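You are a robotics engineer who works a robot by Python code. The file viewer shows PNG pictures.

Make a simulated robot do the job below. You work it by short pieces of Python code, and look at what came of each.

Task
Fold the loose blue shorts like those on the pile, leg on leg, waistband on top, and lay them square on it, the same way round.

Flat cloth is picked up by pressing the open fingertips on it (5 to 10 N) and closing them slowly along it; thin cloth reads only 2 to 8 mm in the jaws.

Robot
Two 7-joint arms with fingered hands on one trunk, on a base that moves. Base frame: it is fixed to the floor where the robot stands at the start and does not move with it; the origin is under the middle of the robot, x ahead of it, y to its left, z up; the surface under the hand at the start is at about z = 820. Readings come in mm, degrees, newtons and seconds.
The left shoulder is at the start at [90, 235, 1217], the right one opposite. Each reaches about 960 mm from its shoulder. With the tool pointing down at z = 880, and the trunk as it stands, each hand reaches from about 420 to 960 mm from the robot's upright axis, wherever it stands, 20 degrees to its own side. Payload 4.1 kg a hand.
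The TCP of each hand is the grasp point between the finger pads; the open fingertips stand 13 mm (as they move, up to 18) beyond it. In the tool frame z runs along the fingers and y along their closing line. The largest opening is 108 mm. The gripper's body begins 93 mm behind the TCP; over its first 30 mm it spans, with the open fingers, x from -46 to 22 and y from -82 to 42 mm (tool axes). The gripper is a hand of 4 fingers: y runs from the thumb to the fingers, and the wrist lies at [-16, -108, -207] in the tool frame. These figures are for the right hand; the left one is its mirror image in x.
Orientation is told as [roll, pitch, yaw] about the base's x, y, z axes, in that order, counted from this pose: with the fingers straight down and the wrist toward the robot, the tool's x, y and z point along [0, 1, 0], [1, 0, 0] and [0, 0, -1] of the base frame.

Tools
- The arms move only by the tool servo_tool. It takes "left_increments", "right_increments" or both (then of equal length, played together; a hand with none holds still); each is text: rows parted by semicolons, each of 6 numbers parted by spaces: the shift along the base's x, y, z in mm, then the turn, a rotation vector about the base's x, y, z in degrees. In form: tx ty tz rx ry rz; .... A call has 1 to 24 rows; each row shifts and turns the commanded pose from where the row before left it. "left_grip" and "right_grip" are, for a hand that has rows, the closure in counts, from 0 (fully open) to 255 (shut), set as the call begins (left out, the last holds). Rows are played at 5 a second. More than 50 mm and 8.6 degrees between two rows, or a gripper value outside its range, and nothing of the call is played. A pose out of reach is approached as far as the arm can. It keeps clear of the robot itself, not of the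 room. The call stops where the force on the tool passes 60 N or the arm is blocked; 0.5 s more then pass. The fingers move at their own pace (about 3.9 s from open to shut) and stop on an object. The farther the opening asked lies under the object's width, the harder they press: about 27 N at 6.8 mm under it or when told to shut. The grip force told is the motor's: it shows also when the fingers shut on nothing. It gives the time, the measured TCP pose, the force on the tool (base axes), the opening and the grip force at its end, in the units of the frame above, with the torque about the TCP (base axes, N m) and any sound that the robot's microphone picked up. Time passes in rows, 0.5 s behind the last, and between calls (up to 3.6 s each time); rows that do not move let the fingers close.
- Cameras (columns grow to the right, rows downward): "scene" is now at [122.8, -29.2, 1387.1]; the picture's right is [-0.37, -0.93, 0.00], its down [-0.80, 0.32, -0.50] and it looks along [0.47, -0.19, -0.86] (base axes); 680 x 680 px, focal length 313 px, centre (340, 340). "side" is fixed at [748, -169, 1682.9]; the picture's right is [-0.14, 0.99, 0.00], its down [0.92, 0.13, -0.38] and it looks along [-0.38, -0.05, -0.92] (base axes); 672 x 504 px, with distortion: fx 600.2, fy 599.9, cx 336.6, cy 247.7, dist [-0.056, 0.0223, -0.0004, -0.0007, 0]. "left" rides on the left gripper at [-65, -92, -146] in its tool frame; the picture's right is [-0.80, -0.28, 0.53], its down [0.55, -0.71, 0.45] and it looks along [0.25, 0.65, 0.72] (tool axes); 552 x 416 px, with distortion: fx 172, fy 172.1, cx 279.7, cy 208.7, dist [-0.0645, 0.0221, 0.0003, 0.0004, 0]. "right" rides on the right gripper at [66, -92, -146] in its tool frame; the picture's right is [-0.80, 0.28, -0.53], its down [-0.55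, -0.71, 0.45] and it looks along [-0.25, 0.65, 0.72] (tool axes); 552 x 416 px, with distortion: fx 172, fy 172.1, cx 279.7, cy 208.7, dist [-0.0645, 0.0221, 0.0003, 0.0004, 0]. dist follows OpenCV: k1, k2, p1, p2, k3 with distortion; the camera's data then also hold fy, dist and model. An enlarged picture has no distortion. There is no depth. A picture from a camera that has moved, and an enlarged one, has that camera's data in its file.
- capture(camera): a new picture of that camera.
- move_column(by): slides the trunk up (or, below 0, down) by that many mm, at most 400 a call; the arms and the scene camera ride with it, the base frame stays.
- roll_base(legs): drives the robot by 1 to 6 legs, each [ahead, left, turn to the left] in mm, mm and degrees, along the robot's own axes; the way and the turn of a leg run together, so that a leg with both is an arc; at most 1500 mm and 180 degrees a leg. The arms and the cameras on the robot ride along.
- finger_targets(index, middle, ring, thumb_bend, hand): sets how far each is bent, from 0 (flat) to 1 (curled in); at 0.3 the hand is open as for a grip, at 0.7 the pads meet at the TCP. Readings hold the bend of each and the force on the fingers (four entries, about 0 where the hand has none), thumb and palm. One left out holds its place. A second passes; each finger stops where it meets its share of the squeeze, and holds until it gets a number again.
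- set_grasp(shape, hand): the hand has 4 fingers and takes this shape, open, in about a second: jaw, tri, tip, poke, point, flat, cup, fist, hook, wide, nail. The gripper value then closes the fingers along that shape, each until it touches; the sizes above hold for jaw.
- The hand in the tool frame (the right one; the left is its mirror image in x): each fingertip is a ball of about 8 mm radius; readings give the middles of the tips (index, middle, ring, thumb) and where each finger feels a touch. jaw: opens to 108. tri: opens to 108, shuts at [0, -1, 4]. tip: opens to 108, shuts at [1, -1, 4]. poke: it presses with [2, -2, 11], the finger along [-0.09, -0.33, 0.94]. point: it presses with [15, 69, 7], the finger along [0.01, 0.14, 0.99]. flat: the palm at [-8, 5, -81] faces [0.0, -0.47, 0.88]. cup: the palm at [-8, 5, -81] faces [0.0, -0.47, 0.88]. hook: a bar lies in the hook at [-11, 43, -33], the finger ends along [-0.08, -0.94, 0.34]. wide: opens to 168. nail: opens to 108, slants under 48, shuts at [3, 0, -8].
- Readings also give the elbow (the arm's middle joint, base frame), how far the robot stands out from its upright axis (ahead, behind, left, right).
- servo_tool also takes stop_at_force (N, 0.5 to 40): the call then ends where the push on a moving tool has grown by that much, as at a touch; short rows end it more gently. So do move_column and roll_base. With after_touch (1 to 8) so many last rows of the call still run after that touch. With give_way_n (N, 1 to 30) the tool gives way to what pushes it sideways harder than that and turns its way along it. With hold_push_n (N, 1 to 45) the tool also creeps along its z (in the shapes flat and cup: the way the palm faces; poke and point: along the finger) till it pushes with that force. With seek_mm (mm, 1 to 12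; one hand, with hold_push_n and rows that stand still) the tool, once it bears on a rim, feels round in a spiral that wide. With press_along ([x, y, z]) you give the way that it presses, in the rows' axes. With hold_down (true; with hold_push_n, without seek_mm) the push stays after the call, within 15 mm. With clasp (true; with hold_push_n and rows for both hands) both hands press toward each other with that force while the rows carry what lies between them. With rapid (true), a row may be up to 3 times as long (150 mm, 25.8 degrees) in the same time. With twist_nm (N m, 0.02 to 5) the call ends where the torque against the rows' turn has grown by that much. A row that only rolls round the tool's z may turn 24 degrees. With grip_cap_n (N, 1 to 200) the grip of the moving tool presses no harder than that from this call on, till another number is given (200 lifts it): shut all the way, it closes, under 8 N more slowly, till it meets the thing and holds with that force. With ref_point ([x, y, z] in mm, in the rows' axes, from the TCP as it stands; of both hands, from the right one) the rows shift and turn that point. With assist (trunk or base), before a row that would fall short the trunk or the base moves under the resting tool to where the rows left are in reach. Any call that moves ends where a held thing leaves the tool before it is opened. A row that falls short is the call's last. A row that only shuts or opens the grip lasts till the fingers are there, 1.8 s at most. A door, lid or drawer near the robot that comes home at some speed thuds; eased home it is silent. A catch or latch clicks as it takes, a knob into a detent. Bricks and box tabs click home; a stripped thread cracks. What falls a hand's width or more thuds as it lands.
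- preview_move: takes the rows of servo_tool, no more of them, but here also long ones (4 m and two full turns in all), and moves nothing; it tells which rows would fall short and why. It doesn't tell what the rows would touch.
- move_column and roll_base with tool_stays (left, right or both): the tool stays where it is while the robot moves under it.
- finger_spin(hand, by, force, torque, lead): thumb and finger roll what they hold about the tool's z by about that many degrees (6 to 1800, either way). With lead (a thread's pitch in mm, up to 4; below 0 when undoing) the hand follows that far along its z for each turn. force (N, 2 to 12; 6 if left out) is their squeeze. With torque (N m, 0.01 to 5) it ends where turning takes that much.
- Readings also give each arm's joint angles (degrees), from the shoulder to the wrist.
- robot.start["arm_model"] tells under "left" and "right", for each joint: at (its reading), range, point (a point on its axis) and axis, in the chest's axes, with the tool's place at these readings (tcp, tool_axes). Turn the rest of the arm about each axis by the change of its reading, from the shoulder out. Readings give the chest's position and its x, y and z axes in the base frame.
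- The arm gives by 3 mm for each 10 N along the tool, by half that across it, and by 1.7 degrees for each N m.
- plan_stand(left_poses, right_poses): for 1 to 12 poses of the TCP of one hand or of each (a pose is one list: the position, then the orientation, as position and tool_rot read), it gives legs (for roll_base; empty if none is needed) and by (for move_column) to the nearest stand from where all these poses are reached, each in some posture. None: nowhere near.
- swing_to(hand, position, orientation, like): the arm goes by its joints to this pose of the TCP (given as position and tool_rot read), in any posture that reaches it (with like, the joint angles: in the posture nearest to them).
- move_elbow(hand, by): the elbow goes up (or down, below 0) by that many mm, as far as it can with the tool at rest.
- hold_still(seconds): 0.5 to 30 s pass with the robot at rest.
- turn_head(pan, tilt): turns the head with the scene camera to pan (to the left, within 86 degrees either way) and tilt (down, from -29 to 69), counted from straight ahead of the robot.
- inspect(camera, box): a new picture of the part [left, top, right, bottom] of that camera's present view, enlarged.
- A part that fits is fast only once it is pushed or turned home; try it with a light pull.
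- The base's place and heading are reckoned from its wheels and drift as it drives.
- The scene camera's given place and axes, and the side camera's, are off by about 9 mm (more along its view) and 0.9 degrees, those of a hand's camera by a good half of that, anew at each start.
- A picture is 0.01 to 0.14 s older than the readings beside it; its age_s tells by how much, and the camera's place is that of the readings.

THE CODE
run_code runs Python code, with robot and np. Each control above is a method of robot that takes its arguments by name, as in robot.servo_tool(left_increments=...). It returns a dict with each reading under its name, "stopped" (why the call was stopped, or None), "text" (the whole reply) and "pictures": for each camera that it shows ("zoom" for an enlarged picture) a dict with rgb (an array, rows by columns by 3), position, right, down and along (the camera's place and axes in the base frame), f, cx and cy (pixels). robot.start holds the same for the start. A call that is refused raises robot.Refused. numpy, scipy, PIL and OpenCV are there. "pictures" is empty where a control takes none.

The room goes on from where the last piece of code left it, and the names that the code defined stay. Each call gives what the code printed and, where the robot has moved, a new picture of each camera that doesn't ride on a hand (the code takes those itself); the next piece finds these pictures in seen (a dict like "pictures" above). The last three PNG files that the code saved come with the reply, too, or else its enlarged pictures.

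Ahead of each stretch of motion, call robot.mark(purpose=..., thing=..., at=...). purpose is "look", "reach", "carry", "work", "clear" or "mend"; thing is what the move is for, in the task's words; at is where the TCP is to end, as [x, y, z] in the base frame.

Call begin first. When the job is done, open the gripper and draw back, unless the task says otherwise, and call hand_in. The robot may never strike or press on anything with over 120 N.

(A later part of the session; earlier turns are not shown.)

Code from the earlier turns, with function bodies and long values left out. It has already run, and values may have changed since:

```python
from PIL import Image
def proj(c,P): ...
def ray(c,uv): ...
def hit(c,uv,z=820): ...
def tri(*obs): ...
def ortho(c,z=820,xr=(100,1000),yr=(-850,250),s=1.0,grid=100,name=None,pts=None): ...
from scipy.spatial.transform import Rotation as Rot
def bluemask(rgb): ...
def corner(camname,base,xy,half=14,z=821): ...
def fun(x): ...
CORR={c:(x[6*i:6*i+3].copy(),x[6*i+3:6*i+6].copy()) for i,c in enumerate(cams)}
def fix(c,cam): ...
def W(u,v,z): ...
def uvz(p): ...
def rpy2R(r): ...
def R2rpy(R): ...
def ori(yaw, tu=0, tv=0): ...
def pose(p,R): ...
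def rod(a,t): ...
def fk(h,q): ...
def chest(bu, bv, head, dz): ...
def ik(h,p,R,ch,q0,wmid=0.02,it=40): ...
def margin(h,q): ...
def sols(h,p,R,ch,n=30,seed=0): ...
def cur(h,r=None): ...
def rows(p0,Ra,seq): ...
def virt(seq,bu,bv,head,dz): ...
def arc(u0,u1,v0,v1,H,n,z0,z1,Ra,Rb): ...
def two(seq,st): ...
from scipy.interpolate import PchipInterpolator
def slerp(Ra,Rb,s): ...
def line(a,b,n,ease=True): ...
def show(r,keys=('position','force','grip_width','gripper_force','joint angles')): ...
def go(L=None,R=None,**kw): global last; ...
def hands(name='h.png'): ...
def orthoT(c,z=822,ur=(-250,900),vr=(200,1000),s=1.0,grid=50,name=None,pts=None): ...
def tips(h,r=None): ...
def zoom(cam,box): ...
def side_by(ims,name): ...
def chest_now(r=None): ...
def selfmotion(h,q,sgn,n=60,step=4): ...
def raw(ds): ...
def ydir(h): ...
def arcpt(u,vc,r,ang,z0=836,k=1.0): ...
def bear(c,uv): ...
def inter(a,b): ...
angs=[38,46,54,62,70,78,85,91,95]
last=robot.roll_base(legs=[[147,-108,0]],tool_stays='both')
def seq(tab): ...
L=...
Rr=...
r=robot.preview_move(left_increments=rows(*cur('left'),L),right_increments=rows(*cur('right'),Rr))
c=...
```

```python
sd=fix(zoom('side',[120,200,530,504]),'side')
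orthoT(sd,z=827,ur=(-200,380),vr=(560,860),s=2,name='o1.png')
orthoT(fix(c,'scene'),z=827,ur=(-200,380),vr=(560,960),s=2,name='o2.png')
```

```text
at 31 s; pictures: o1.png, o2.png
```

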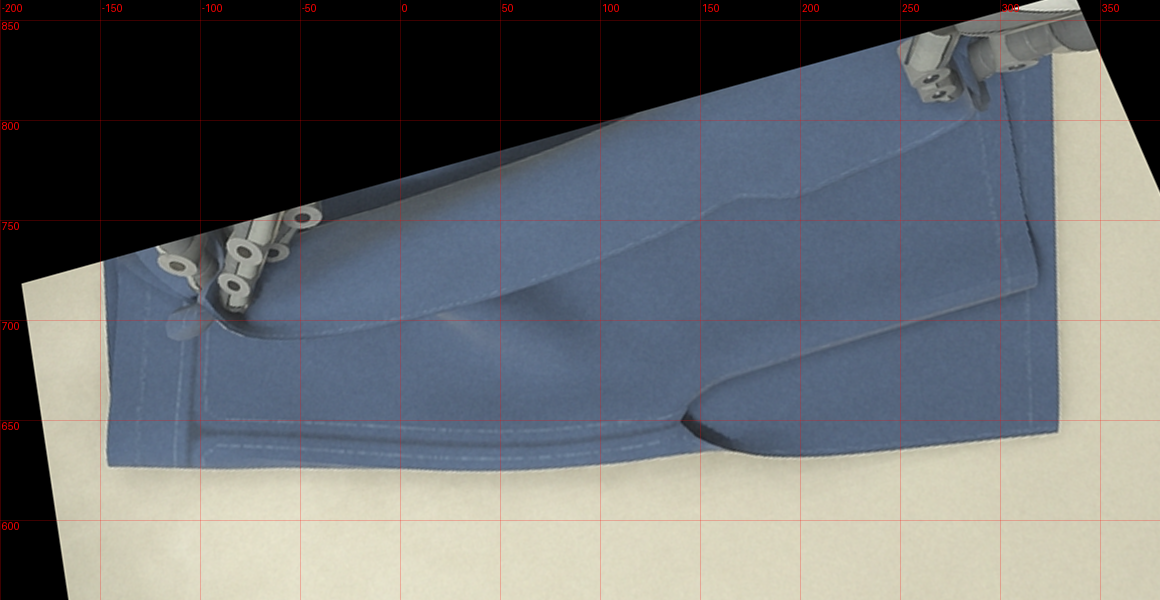

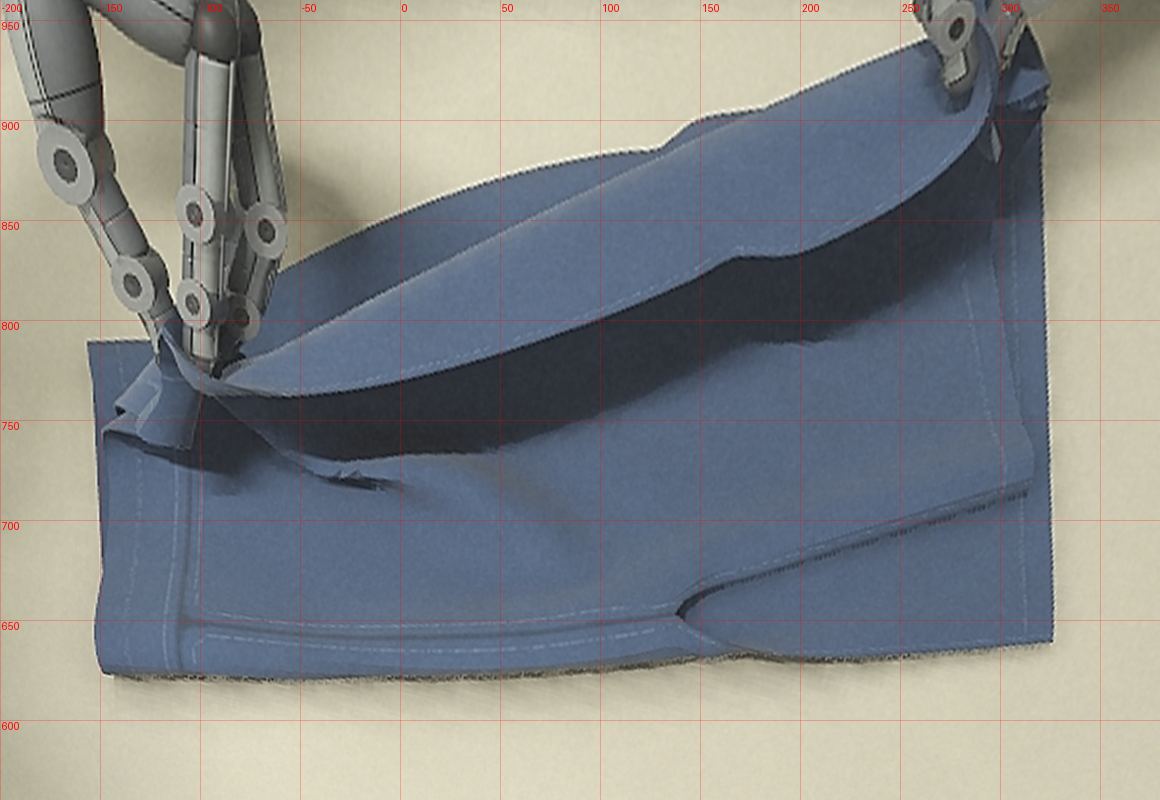

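```python
robot.mark(purpose='mend',thing='near leg of the shorts, laid too far: lift and lay again',at=[float(a) for a in W(257,580,1112)])
def spl(tab,n,ease=True):
    tab=np.array(tab,float); s=np.concatenate([[0],np.cumsum(np.linalg.norm(np.diff(tab[:,:3],axis=0),axis=1))]); s/=s[-1]
    t=np.arange(1,n+1)/n
    if ease: t=0.5*t+0.5*(3*t*t-2*t**3)
    return seq(PchipInterpolator(s,tab)(t))
L=spl([(-75,725,902,-90,-39),(-74,660,965,-90,-33),(-74,605,1005,-90,-28),(-74,570,1015,-90,-25)],11)
Rr=spl([(252,822,930,90,-15),(255,720,1025,90,-18),(257,628,1098,90,-21),(257,578,1113,90,-22)],11)
r=robot.preview_move(left_increments=rows(*cur('left'),L),right_increments=rows(*cur('right'),Rr)); print(r['text'])
if 'every row' in r['text']:
    go(L,Rr)
    a=zoom('left',[100,170,420,411]); b=zoom('right',[140,170,460,411])
    side_by([Image.fromarray(a['rgb']),Image.fromarray(b['rgb'])],'z1.png')
    c=zoom('scene',[130,130,450,450]); Image.fromarray(c['rgb']).save('z2.png')
```

```text
every row is in reach
left fingertips at the last pose, as now bent (base frame): [[564.0, -6.0, 1016.0], [584.0, -9.0, 1006.0], [599.0, -9.0, 1004.0], [574.0, 6.0, 1013.0]]
right fingertips at the last pose, as now bent (base frame): [[525.0, -326.0, 1114.0], [548.0, -333.0, 1102.0], [562.0, -340.0, 1103.0], [533.0, -340.0, 1112.0]]
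stopped None clock 34.0
left uvz [ -74.7  570.4 1015.8] rot [-24.8, 0.0, -98.3] F [-0.3, -3.3, 2.3] w 0.0 gf 27.1 q [63.1, 58.4, -50.3, 123.0, 122.8, -74.5, -16.3] ff [0.0, 0.0, 0.0, 0.1, 0.0, 0.0]
right uvz [ 258.1  577.4 1113.3] rot [21.9, 0.1, 82.2] F [2.7, 4.3, 0.1] w 0.0 gf 27.4 q [46.4, 76.5, -31.2, 113.9, -52.2, 83.3, 152.5] ff [0.1, 0.1, 0.1, 0.1, 0.0, 0.0]
at 34 s; pictures: scene, side, z1.png, z2.png
```

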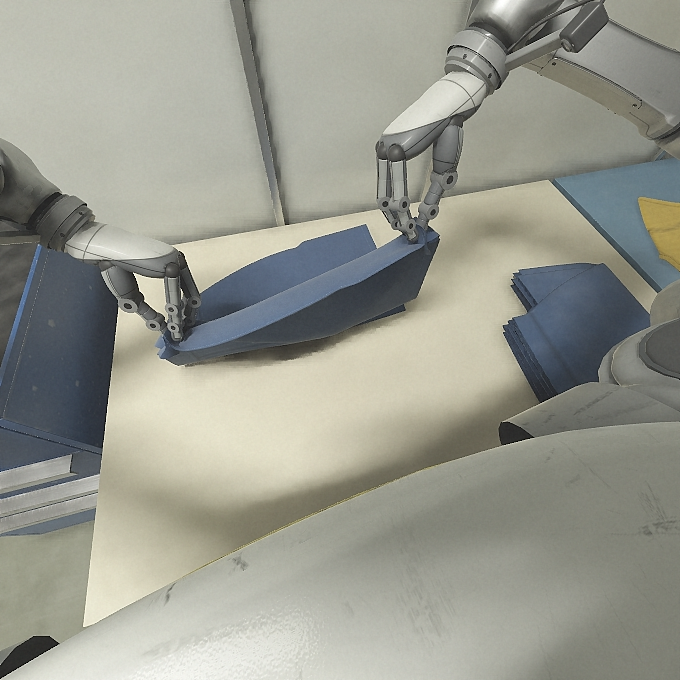

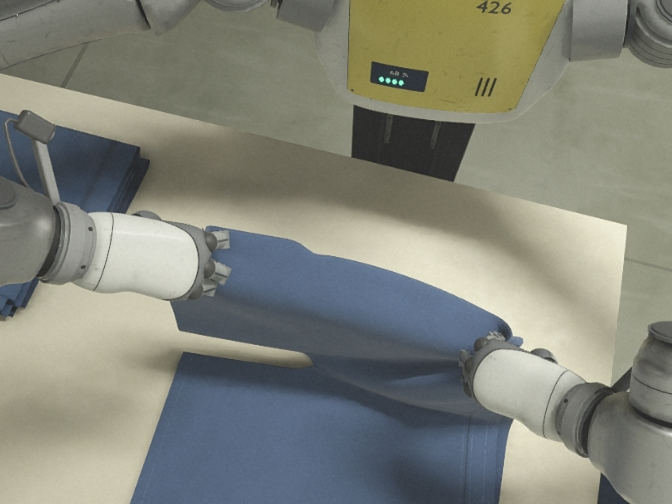

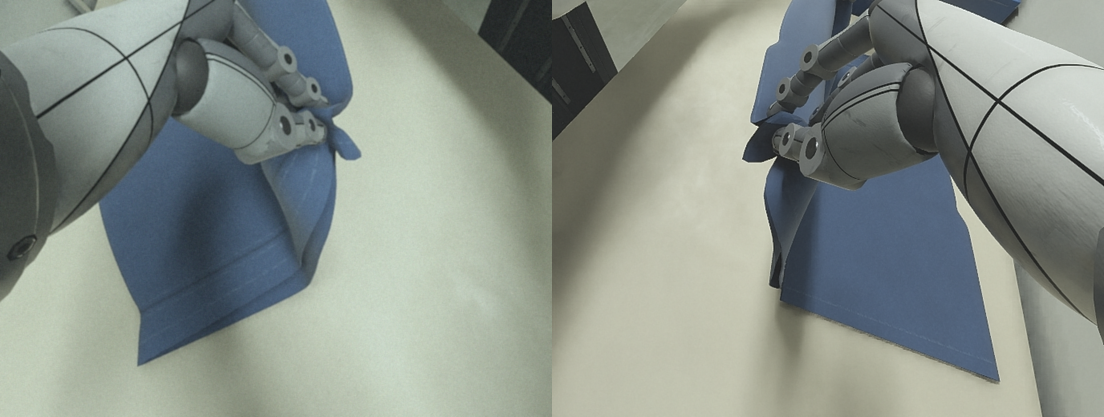

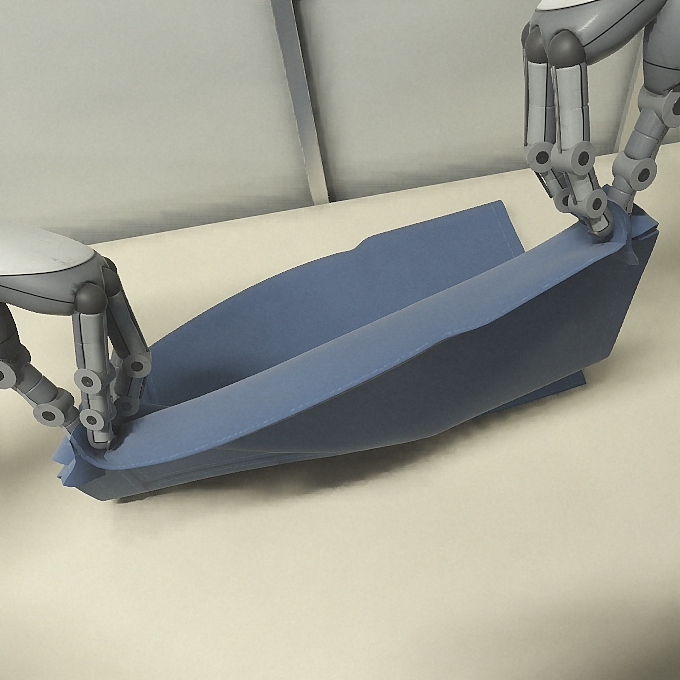

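```python
sd=fix(seen['side'],'side'); cs=fix(c,'scene')
p,res=tri((sd,(178,329)),(cs,(608,358))); print(uvz(p),res)
p,res=tri((sd,(178,329)),(b,(775-552,287))); print(uvz(p),res)
print('far corners',uvz(hit(cs,(501,200),823)),uvz(hit(cs,(585,383),823)),uvz(hit(sd,(183,352),823)),uvz(hit(a,(138,366),823)))
print('waist base',uvz(hit(cs,(104,500),826)),uvz(hit(a,(308,286),826)), uvz(tri((cs,(104,500)),(a,(308,286)))[0]))
orthoT(sd,z=827,ur=(-200,380),vr=(500,860),s=2,name='o1.png')
```

```text
[330.5 625.3 883.7] [np.float64(1.229262659059921), np.float64(1.229262659059926)]
[324.8 626.  893.8] [np.float64(1.818409250593794), np.float64(1.8184092505936766)]
far corners [321.8 927.9 823. ] [326.6 641.7 823. ] [329.9 645.1 823. ] [-144.5  791.8  823. ]
waist base [-151.5  624.4  826. ] [-135.8  621.5  826. ] [-140.3  615.6  846.4]
at 34 s; pictures: o1.png
```

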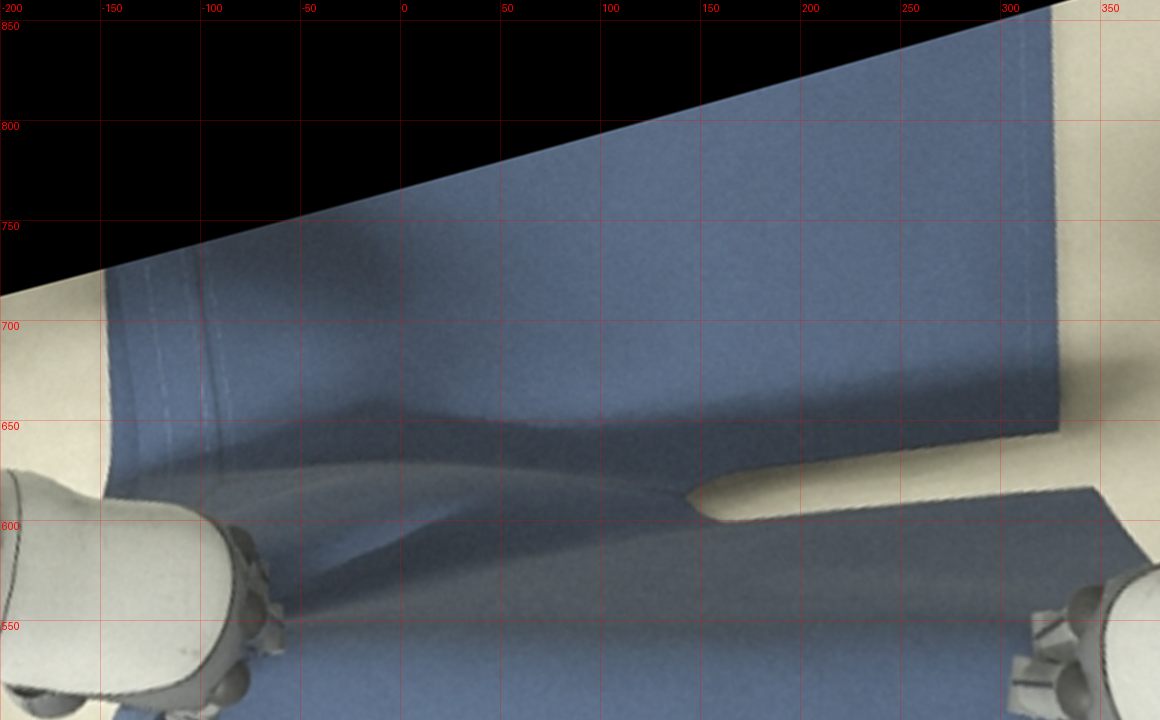

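```python
robot.mark(purpose='work',thing='fold the near leg of the shorts onto the far leg',at=[float(a) for a in W(255,762,930)])
tabL=[(-74,571,1010,-90,-25),(-74,572,998,-90,-25),(-74,576,986,-90,-26),(-74,583,976,-90,-27),(-74,594,968,-90,-28),(-74,608,960,-90,-30),(-74,625,949,-90,-32),(-75,643,936,-90,-34),(-75,660,922,-90,-36),(-75,673,910,-90,-38),(-75,681,902,-90,-39)]
tabR=[(258,578,1105,90,-22),(258,581,1088,90,-22),(258,587,1070,90,-22),(258,597,1055,90,-22),(258,614,1042,90,-22),(257,638,1028,90,-22),(257,668,1008,90,-22),(256,699,985,90,-22),(256,728,961,90,-22),(255,749,942,90,-22),(255,762,930,90,-22)]
L=seq(tabL);Rr=seq(tabR)
r=robot.preview_move(left_increments=rows(*cur('left'),L),right_increments=rows(*cur('right'),Rr)); print(r['text'])
if 'every row' in r['text']:
    go(L,Rr)
    a=zoom('left',[100,130,420,371]); b=zoom('right',[140,130,460,371])
    side_by([Image.fromarray(a['rgb']),Image.fromarray(b['rgb'])],'z1.png')
    c=zoom('scene',[130,130,450,450]); Image.fromarray(c['rgb']).save('z2.png')
    sd=fix(zoom('side',[120,200,530,504]),'side')
    orthoT(sd,z=827,ur=(-200,380),vr=(560,860),s=2,name='o1.png')
```

```text
every row is in reach
left fingertips at the last pose, as now bent (base frame): [[674.0, -21.0, 905.0], [691.0, -23.0, 890.0], [705.0, -23.0, 885.0], [683.0, -9.0, 900.0]]
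right fingertips at the last pose, as now bent (base frame): [[708.0, -349.0, 931.0], [731.0, -356.0, 919.0], [745.0, -363.0, 920.0], [716.0, -364.0, 929.0]]
stopped None clock 36.9
left uvz [-74.5 681.3 901.7] rot [-39.1, 0.0, -97.9] F [-0.8, -0.8, 1.0] w 0.0 gf 27.0 q [62.7, 38.4, -57.6, 81.6, 123.2, -89.1, -32.9] ff [0.0, 0.1, 0.0, 0.0, 0.0, 0.0]
right uvz [254.7 761.5 929.9] rot [22.2, 0.0, 81.8] F [2.0, 5.1, -0.2] w 0.0 gf 27.6 q [49.2, 55.2, -45.2, 72.2, -66.4, 87.3, 124.4] ff [0.0, 0.1, 0.0, 0.0, 0.0, 0.0]
at 37 s; pictures: scene, side, z1.png, z2.png, o1.png
```

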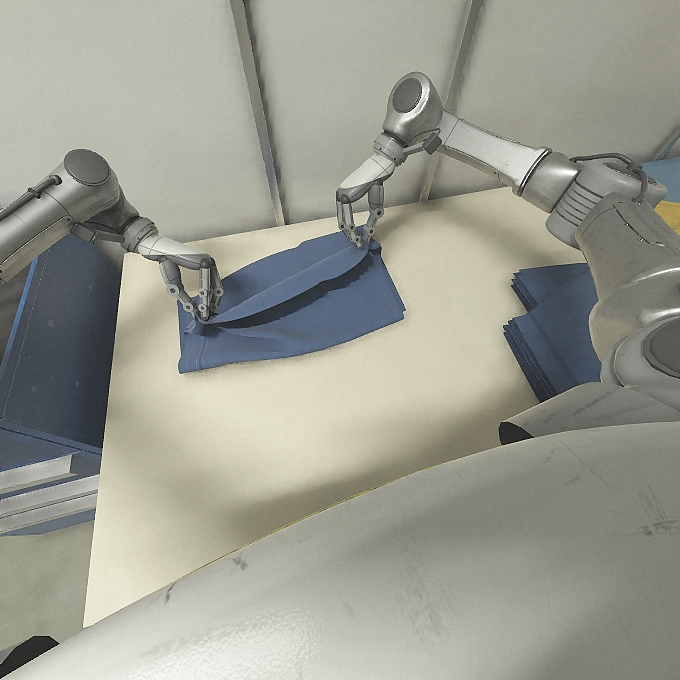

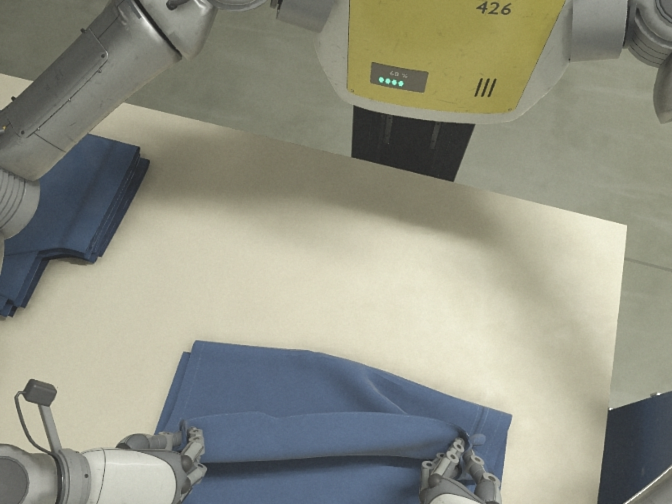

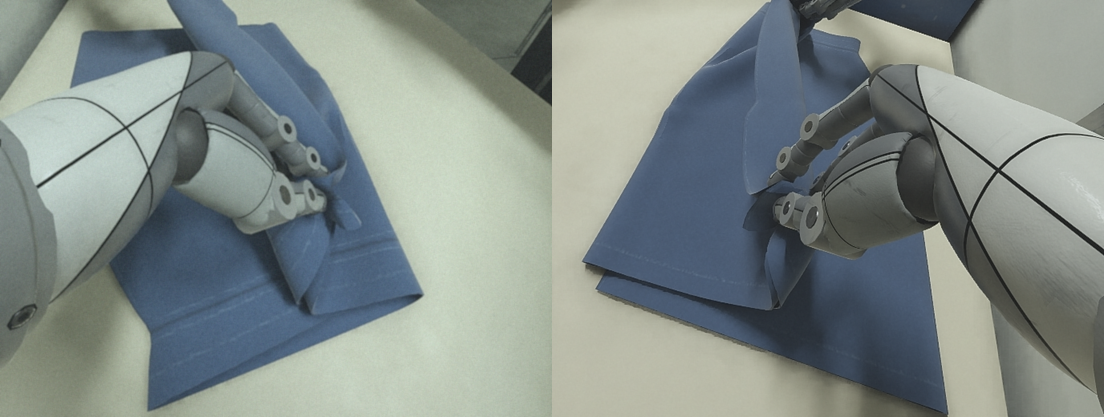

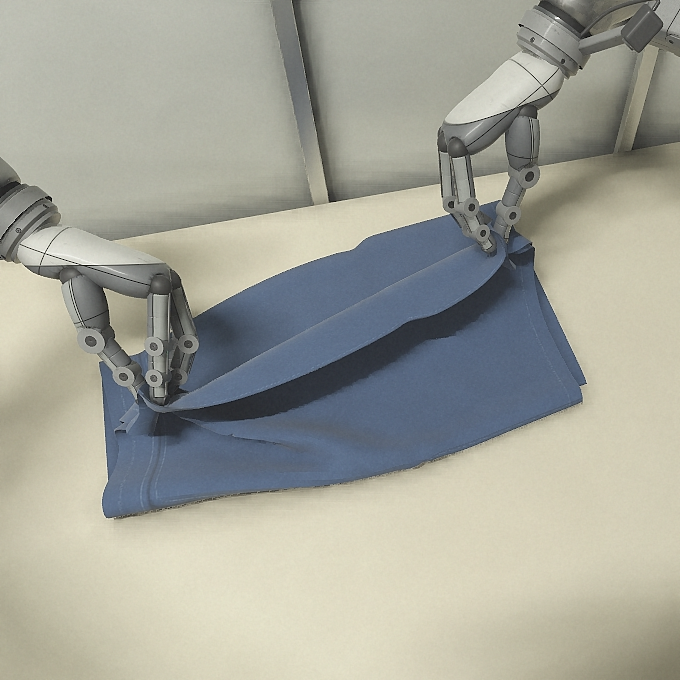

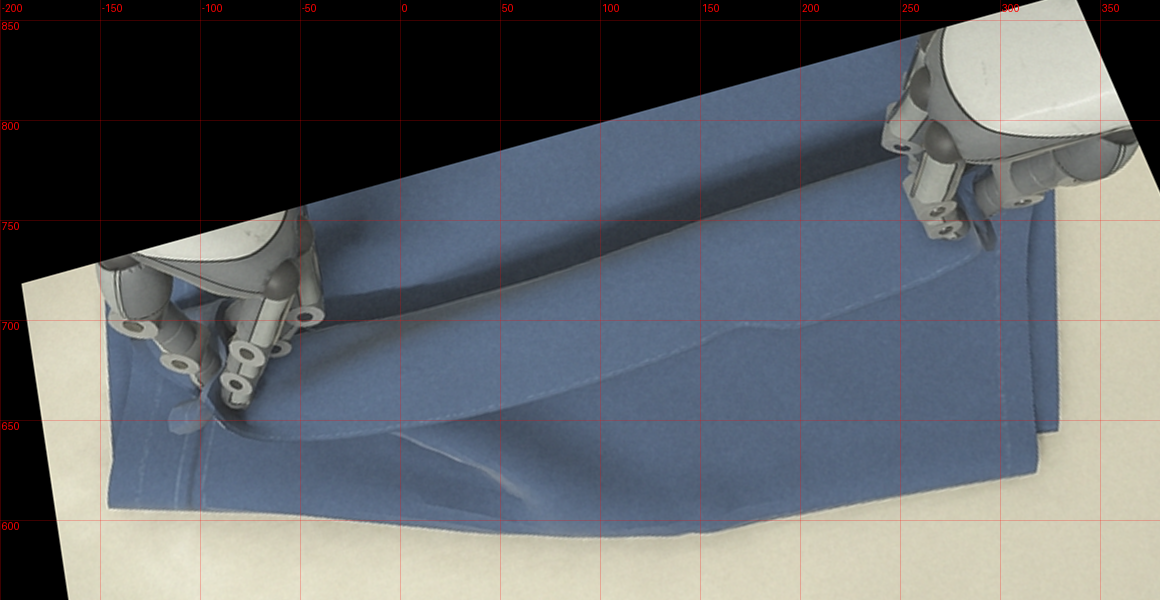

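```python
L=spl([(-75,681,902,-90,-39),(-75,700,882,-90,-41),(-75,714,868,-90,-42)],6)
Rr=spl([(255,762,930,90,-22),(256,812,902,90,-22),(256,846,876,90,-20)],6)
r=robot.preview_move(left_increments=rows(*cur('left'),L),right_increments=rows(*cur('right'),Rr)); print(r['text'])
def look1():
    global a,b,c,sd
    a=zoom('left',[100,100,420,341]); b=zoom('right',[140,100,460,341])
    side_by([Image.fromarray(a['rgb']),Image.fromarray(b['rgb'])],'z1.png')
    c=zoom('scene',[130,130,450,450]); Image.fromarray(c['rgb']).save('z2.png')
    sd=fix(zoom('side',[120,200,530,504]),'side')
    orthoT(sd,z=827,ur=(-200,380),vr=(560,860),s=2,name='o1.png')
if 'every row' in r['text']:
    go(L,Rr); look1()
```

```text
every row is in reach
left fingertips at the last pose, as now bent (base frame): [[706.0, -25.0, 872.0], [723.0, -27.0, 856.0], [737.0, -27.0, 850.0], [715.0, -13.0, 866.0]]
right fingertips at the last pose, as now bent (base frame): [[791.0, -362.0, 876.0], [815.0, -369.0, 865.0], [829.0, -376.0, 867.0], [799.0, -376.0, 875.0]]
stopped None clock 38.8
left uvz [-73.9 714.2 867.9] rot [-41.6, -0.1, -98.0] F [1.5, -4.3, 2.2] w 0.0 gf 26.5 q [63.9, 30.4, -57.9, 64.5, 121.5, -94.7, -40.2] ff [0.0, 0.0, 0.0, 0.0, 0.0, 0.0]
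right uvz [254.8 845.3 876. ] rot [19.8, -0.2, 82.3] F [-0.8, 8.3, 1.9] w 0.0 gf 27.0 q [56.4, 44.2, -49.8, 44.2, -68.7, 89.9, 107.2] ff [0.0, 0.0, 0.0, 0.0, 0.0, 0.1]
at 39 s; pictures: scene, side, z1.png, z2.png, o1.png
```

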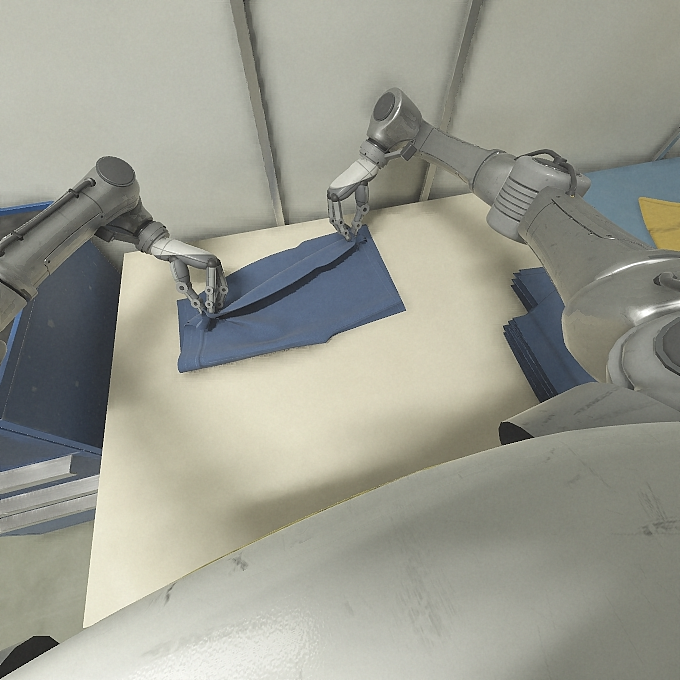

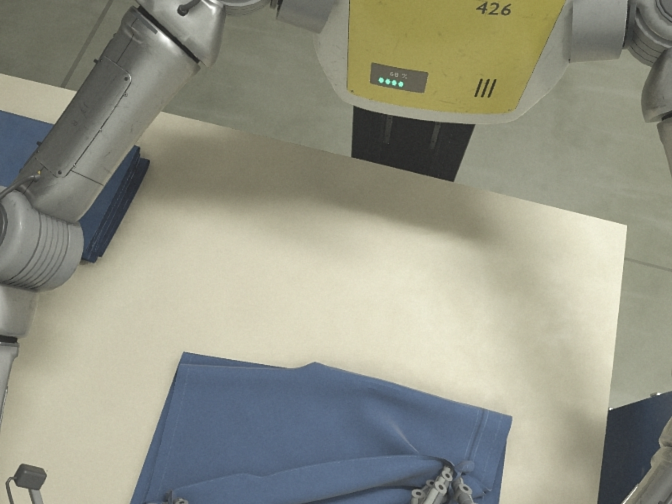

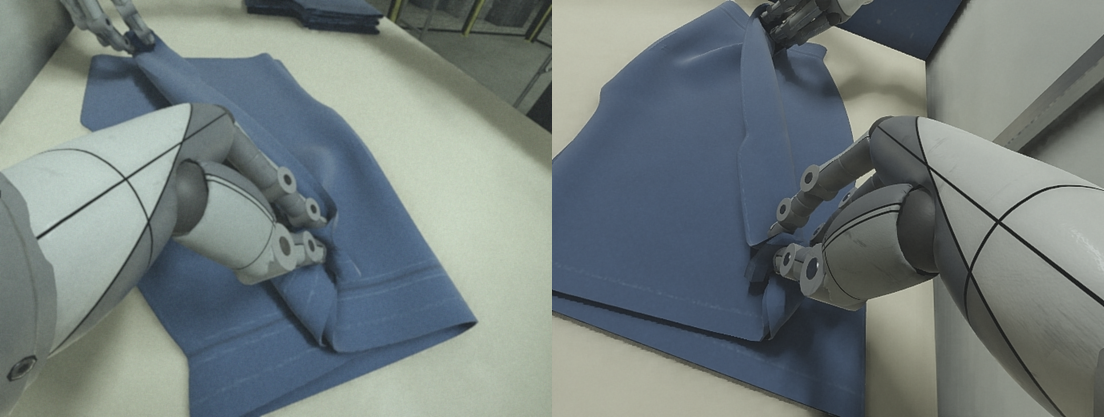

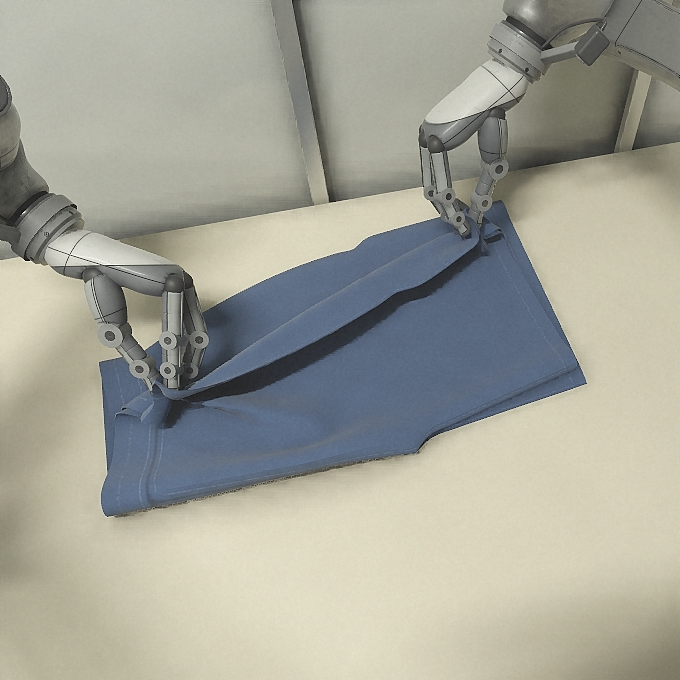

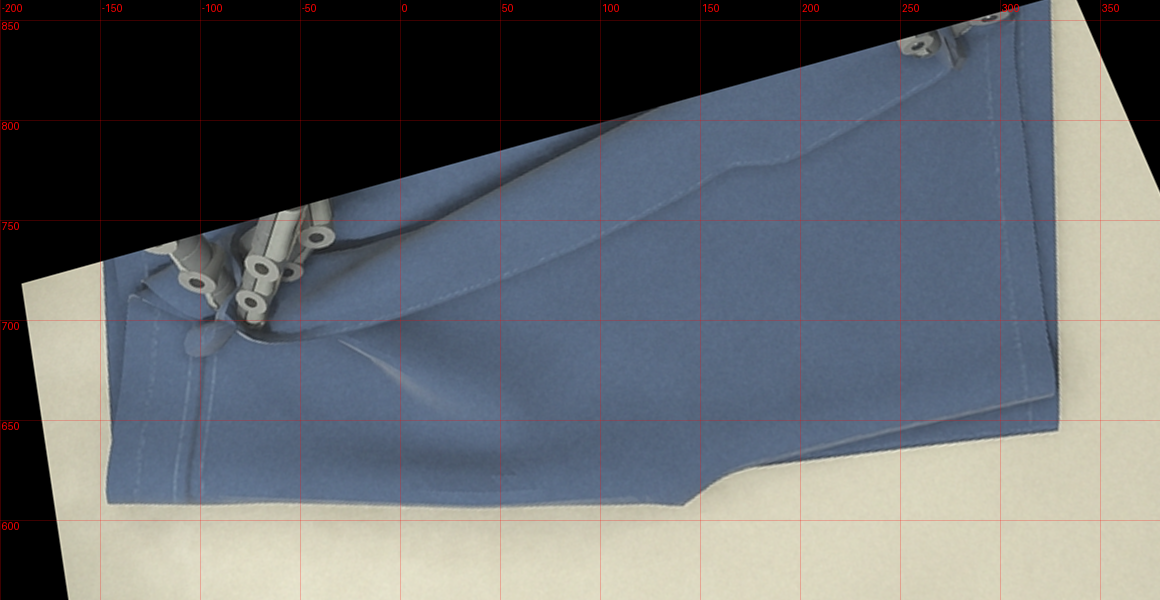

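```python
robot.mark(purpose='clear',thing='let go of the folded leg of the shorts',at=[float(a) for a in W(285,875,960)])
L=line((W(-74,714,868),ori(-90,tu=-42)),(W(-94,716,870),ori(-90,tu=-42)),8,ease=False)+spl([(-94,716,870,-90,-42),(-100,740,900,-90,-32),(-100,755,960,-90,-10)],8)
Rr=line((W(255,845,876),ori(90,tu=-20)),(W(275,847,877),ori(90,tu=-20)),8,ease=False)+spl([(275,847,877,90,-20),(283,868,905,90,-12),(285,875,960,90,0)],8)
r=robot.preview_move(left_increments=rows(*cur('left'),L),right_increments=rows(*cur('right'),Rr)); print(r['text'])
if 'every row' in r['text']:
    go(L,Rr,left_grip=110,right_grip=110); look1()
```

```text
every row is in reach
left fingertips at the last pose, as now bent (base frame): [[750.0, -6.0, 956.0], [772.0, -8.0, 952.0], [787.0, -8.0, 955.0], [761.0, 6.0, 957.0]]
right fingertips at the last pose, as now bent (base frame): [[817.0, -395.0, 956.0], [843.0, -402.0, 954.0], [855.0, -410.0, 960.0], [825.0, -410.0, 958.0]]
stopped None clock 43.2
left uvz [-101.1  753.7  960.2] rot [-10.3, 0.3, -98.1] F [1.4, -0.6, 3.2] w 60.8 gf 0.1 q [66.6, 46.7, -54.3, 92.8, 110.9, -77.5, -39.9] ff [0.1, 0.0, 0.0, 0.1, 0.1, 0.0]
right uvz [286.6 875.5 960.2] rot [0.0, 0.2, 81.8] F [2.6, 3.7, 0.7] w 60.6 gf 0.1 q [55.5, 55.6, -43.2, 62.1, -72.7, 80.4, 107.9] ff [0.0, 0.0, 0.1, 0.1, 0.1, 0.1]
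at 43 s; pictures: scene, side, z1.png, z2.png, o1.png
```

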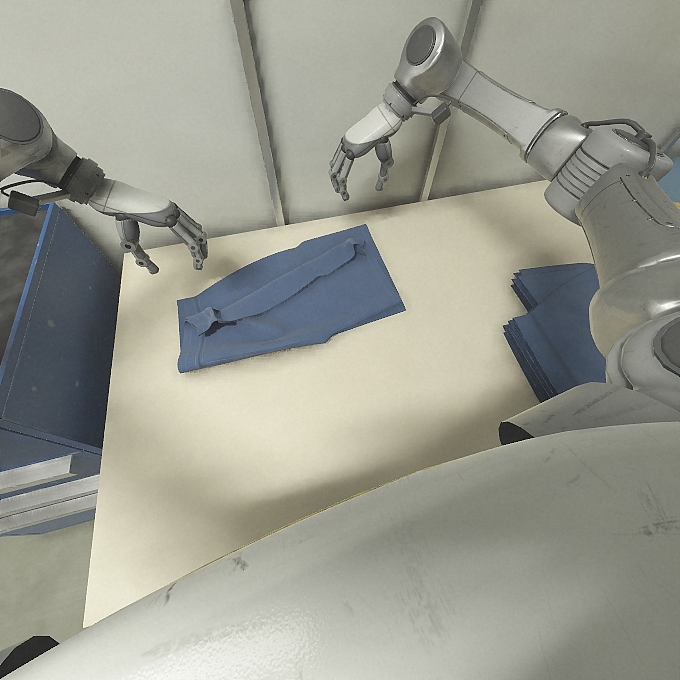

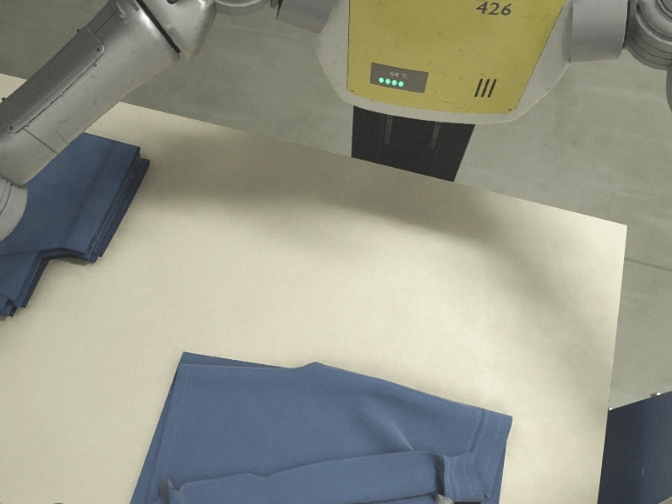

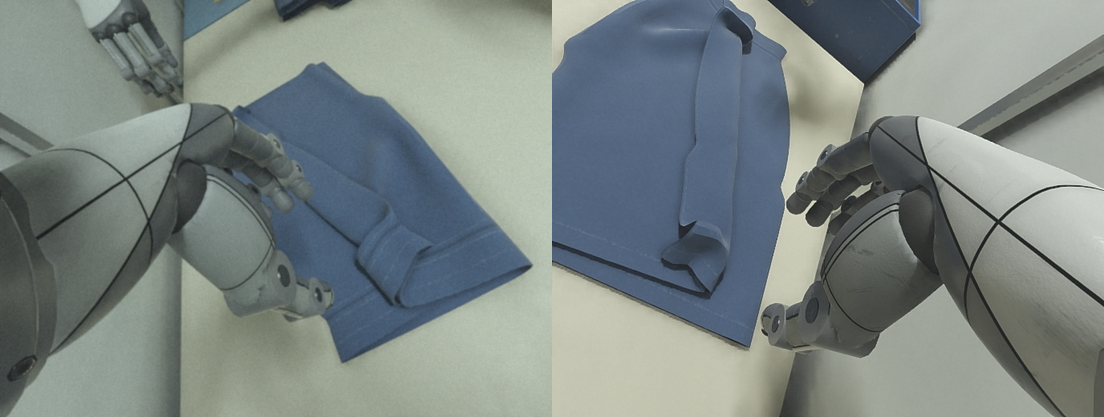

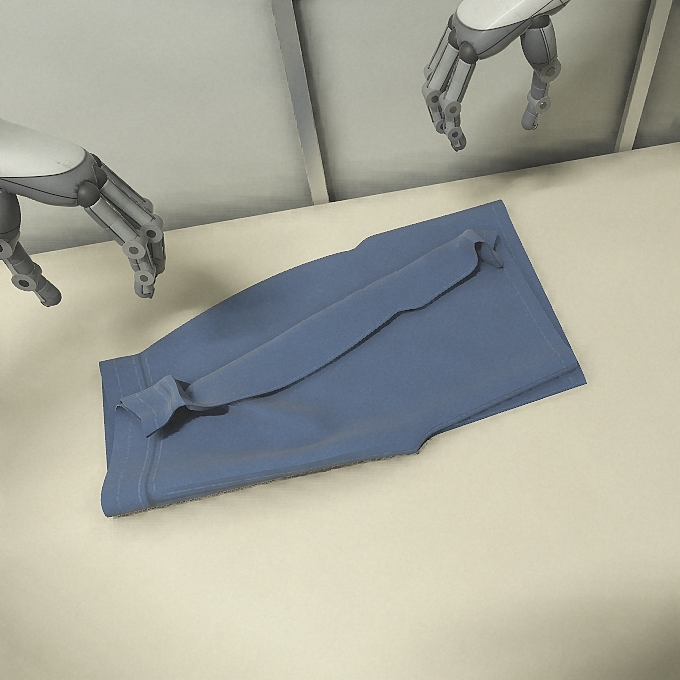

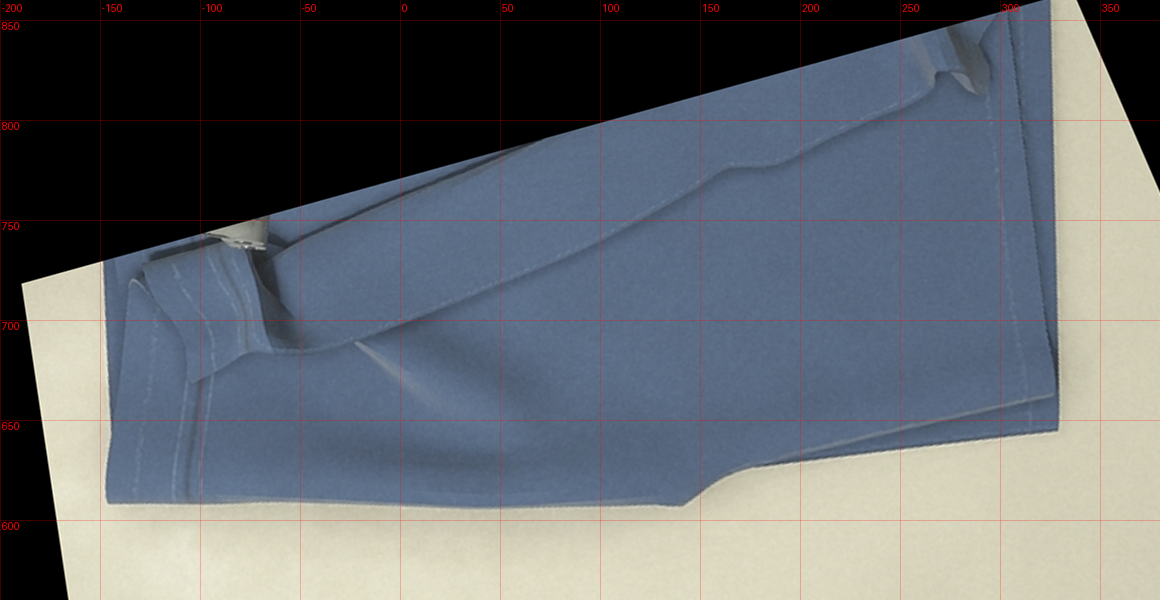

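```python
a1=zoom('left',[290,200,410,290]); b1=zoom('right',[190,200,310,290])
c1=zoom('scene',[165,275,265,375]); c2=zoom('scene',[300,205,400,305]); s1=zoom('side',[390,400,530,504]); s2=zoom('side',[120,400,260,504])
side_by([Image.fromarray(a1['rgb']),Image.fromarray(b1['rgb'])],'z1.png')
side_by([Image.fromarray(c1['rgb']),Image.fromarray(c2['rgb'])],'z2.png')
side_by([Image.fromarray(s1['rgb']),Image.fromarray(s2['rgb'])],'z3.png')
```

```text
at 43 s; pictures: z1.png, z2.png, z3.png
```

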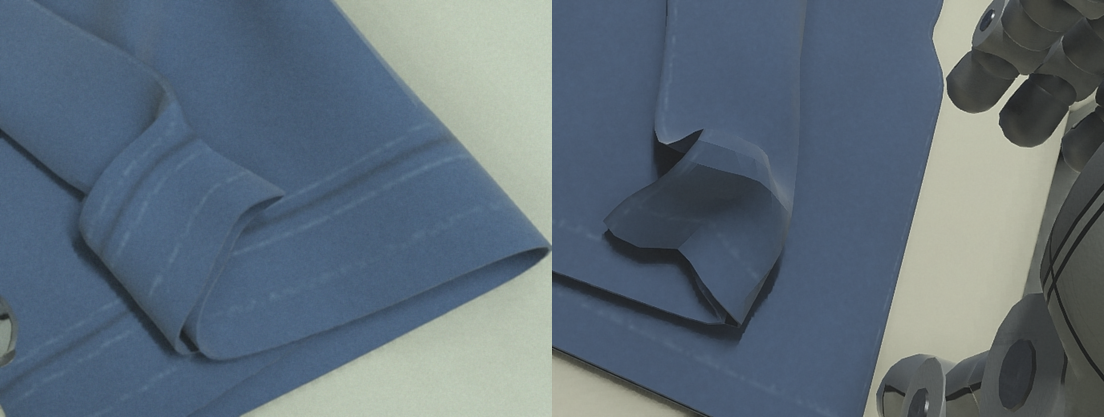

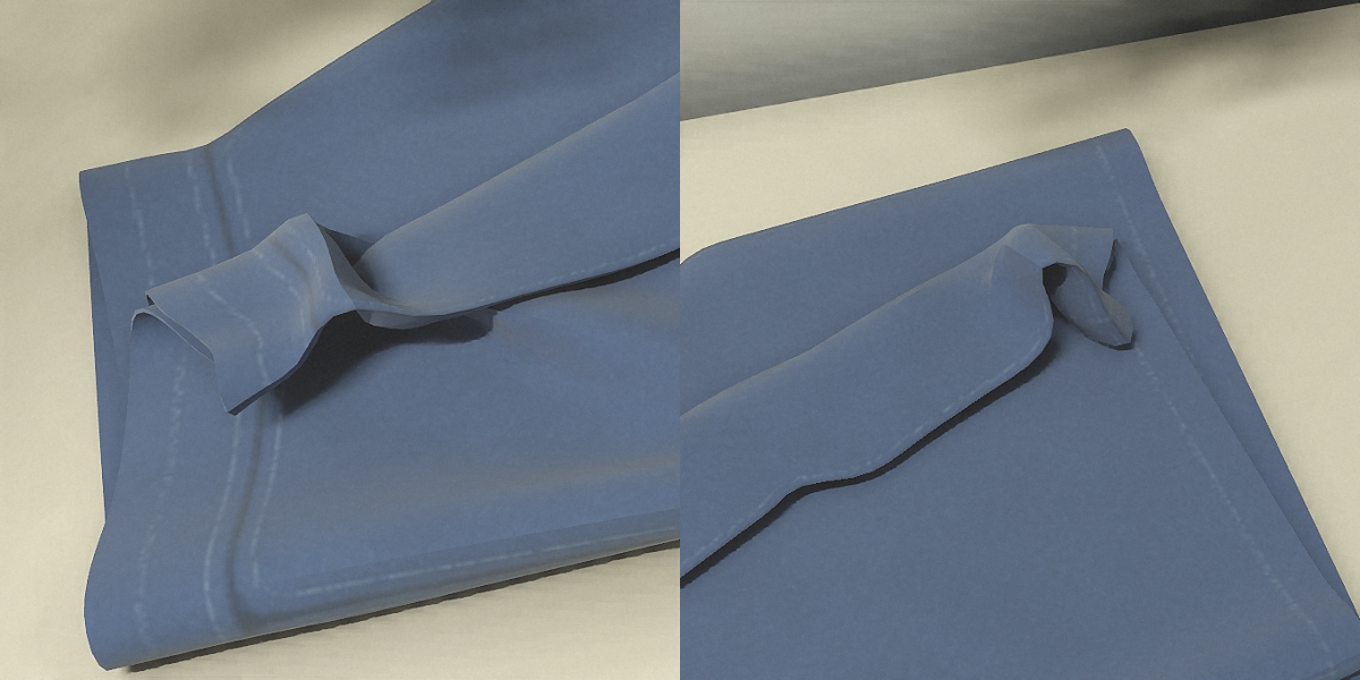

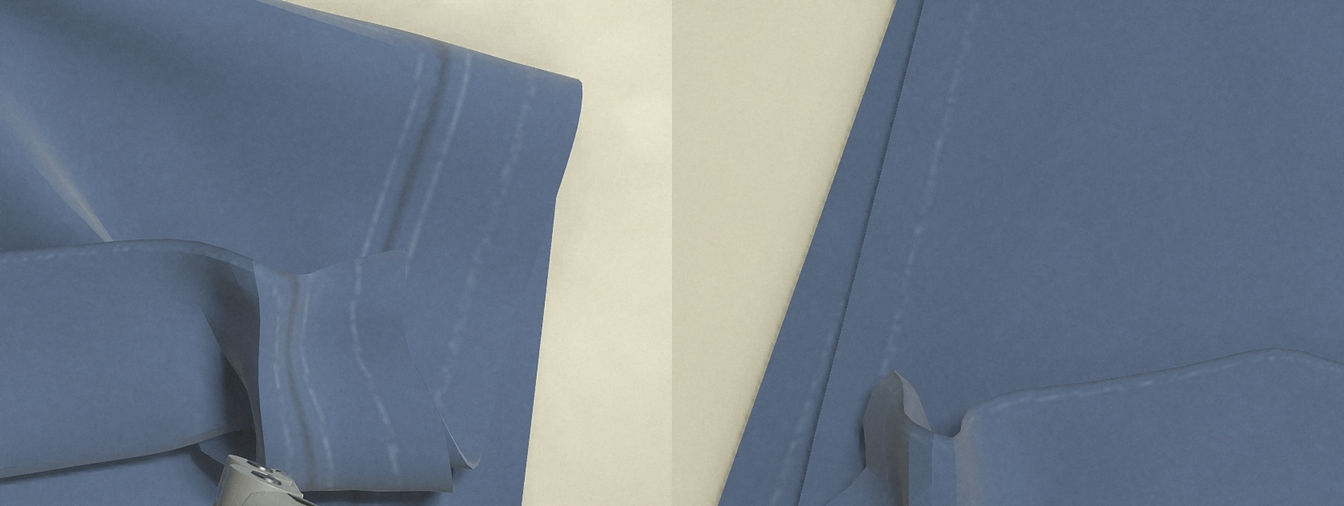

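```python
C1,C2=fix(c1,'scene'),fix(c2,'scene'); S1,S2=fix(s1,'side'),fix(s2,'side')
# carry the hand cameras' fitted offsets in their tool frames
TC={}
for h in ('left','right'):
    Rr0=rpy2R(robot.start[h+'_tool_rot']); TC[h]=(Rr0.inv().apply(CORR[h][0]),Rr0.inv().apply(CORR[h][1]))
def fixh(c,h,r=None):
    Rn=cur(h,r)[1]; c=dict(c); R=Rot.from_rotvec(np.radians(Rn.apply(TC[h][1]))); c['position']=c['position']+Rn.apply(TC[h][0])
    for k in ['right','down','along']: c[k]=R.apply(c[k])
    return c
A1,B1,B0=fixh(a1,'left'),fixh(b1,'right'),fixh(b,'right')
def T(n,*o): p,res=tri(*o); print(n,uvz(p),np.round(res,1)); return uvz(p)
T('notch',(C2,(115,488)),(S2,(603,349)),(B0,(143,141)))
T('hem corner',(C2,(450,345)),(S2,(223,371)),(B1,(53,228)))
T('hem ridge',(C2,(364,267)),(S2,(280,436)),(B1,(151,130)))
T('waist corner',(C1,(232,412)),(S1,(407,249)),(A1,(283,196)))
T('waist ridge',(C1,(355,311)),(S1,(252,260)),(A1,(176,103)))
T('waist fold tip',(C1,(147,292)),(S1,(452,492)),(A1,(180,350)))
T('hem fold tip',(C2,(433,229)),(B1,(186,322)))
T('bottom hem far',(C2,(448,129)),(B0,(198,347)))
T('bottom waist far',(C1,(80,172)),(fixh(a,'left'),(342,362)))
orthoT(fix(c,'scene'),z=830,ur=(-200,380),vr=(560,960),s=2,name='o2.png')
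orthoT(B0,z=830,ur=(-200,380),vr=(560,960),s=2,name='o1.png')
```

```text
notch [169.2 775.  842.9] [13.9 16.5  5.7]
hem corner [287.5 813.4 830.6] [1.2 1.9 2.5]
hem ridge [257.2 822.  866.2] [1.4 1.7 1.9]
waist corner [-101.4  669.1  849.8] [1.5 2.  1.6]
waist ridge [-59.3 685.1 864.5] [2.5 2.3 1.4]
waist fold tip [-128.8  726.2  838.1] [1.7 3.3 2.8]
hem fold tip [295.5 867.5 833.8] [1.9 1.9]
bottom hem far [320.3 928.2 824.4] [1.6 1.6]
bottom waist far [-154.5  788.7  828.4] [1.1 1.1]
at 43 s; pictures: o2.png, o1.png
```

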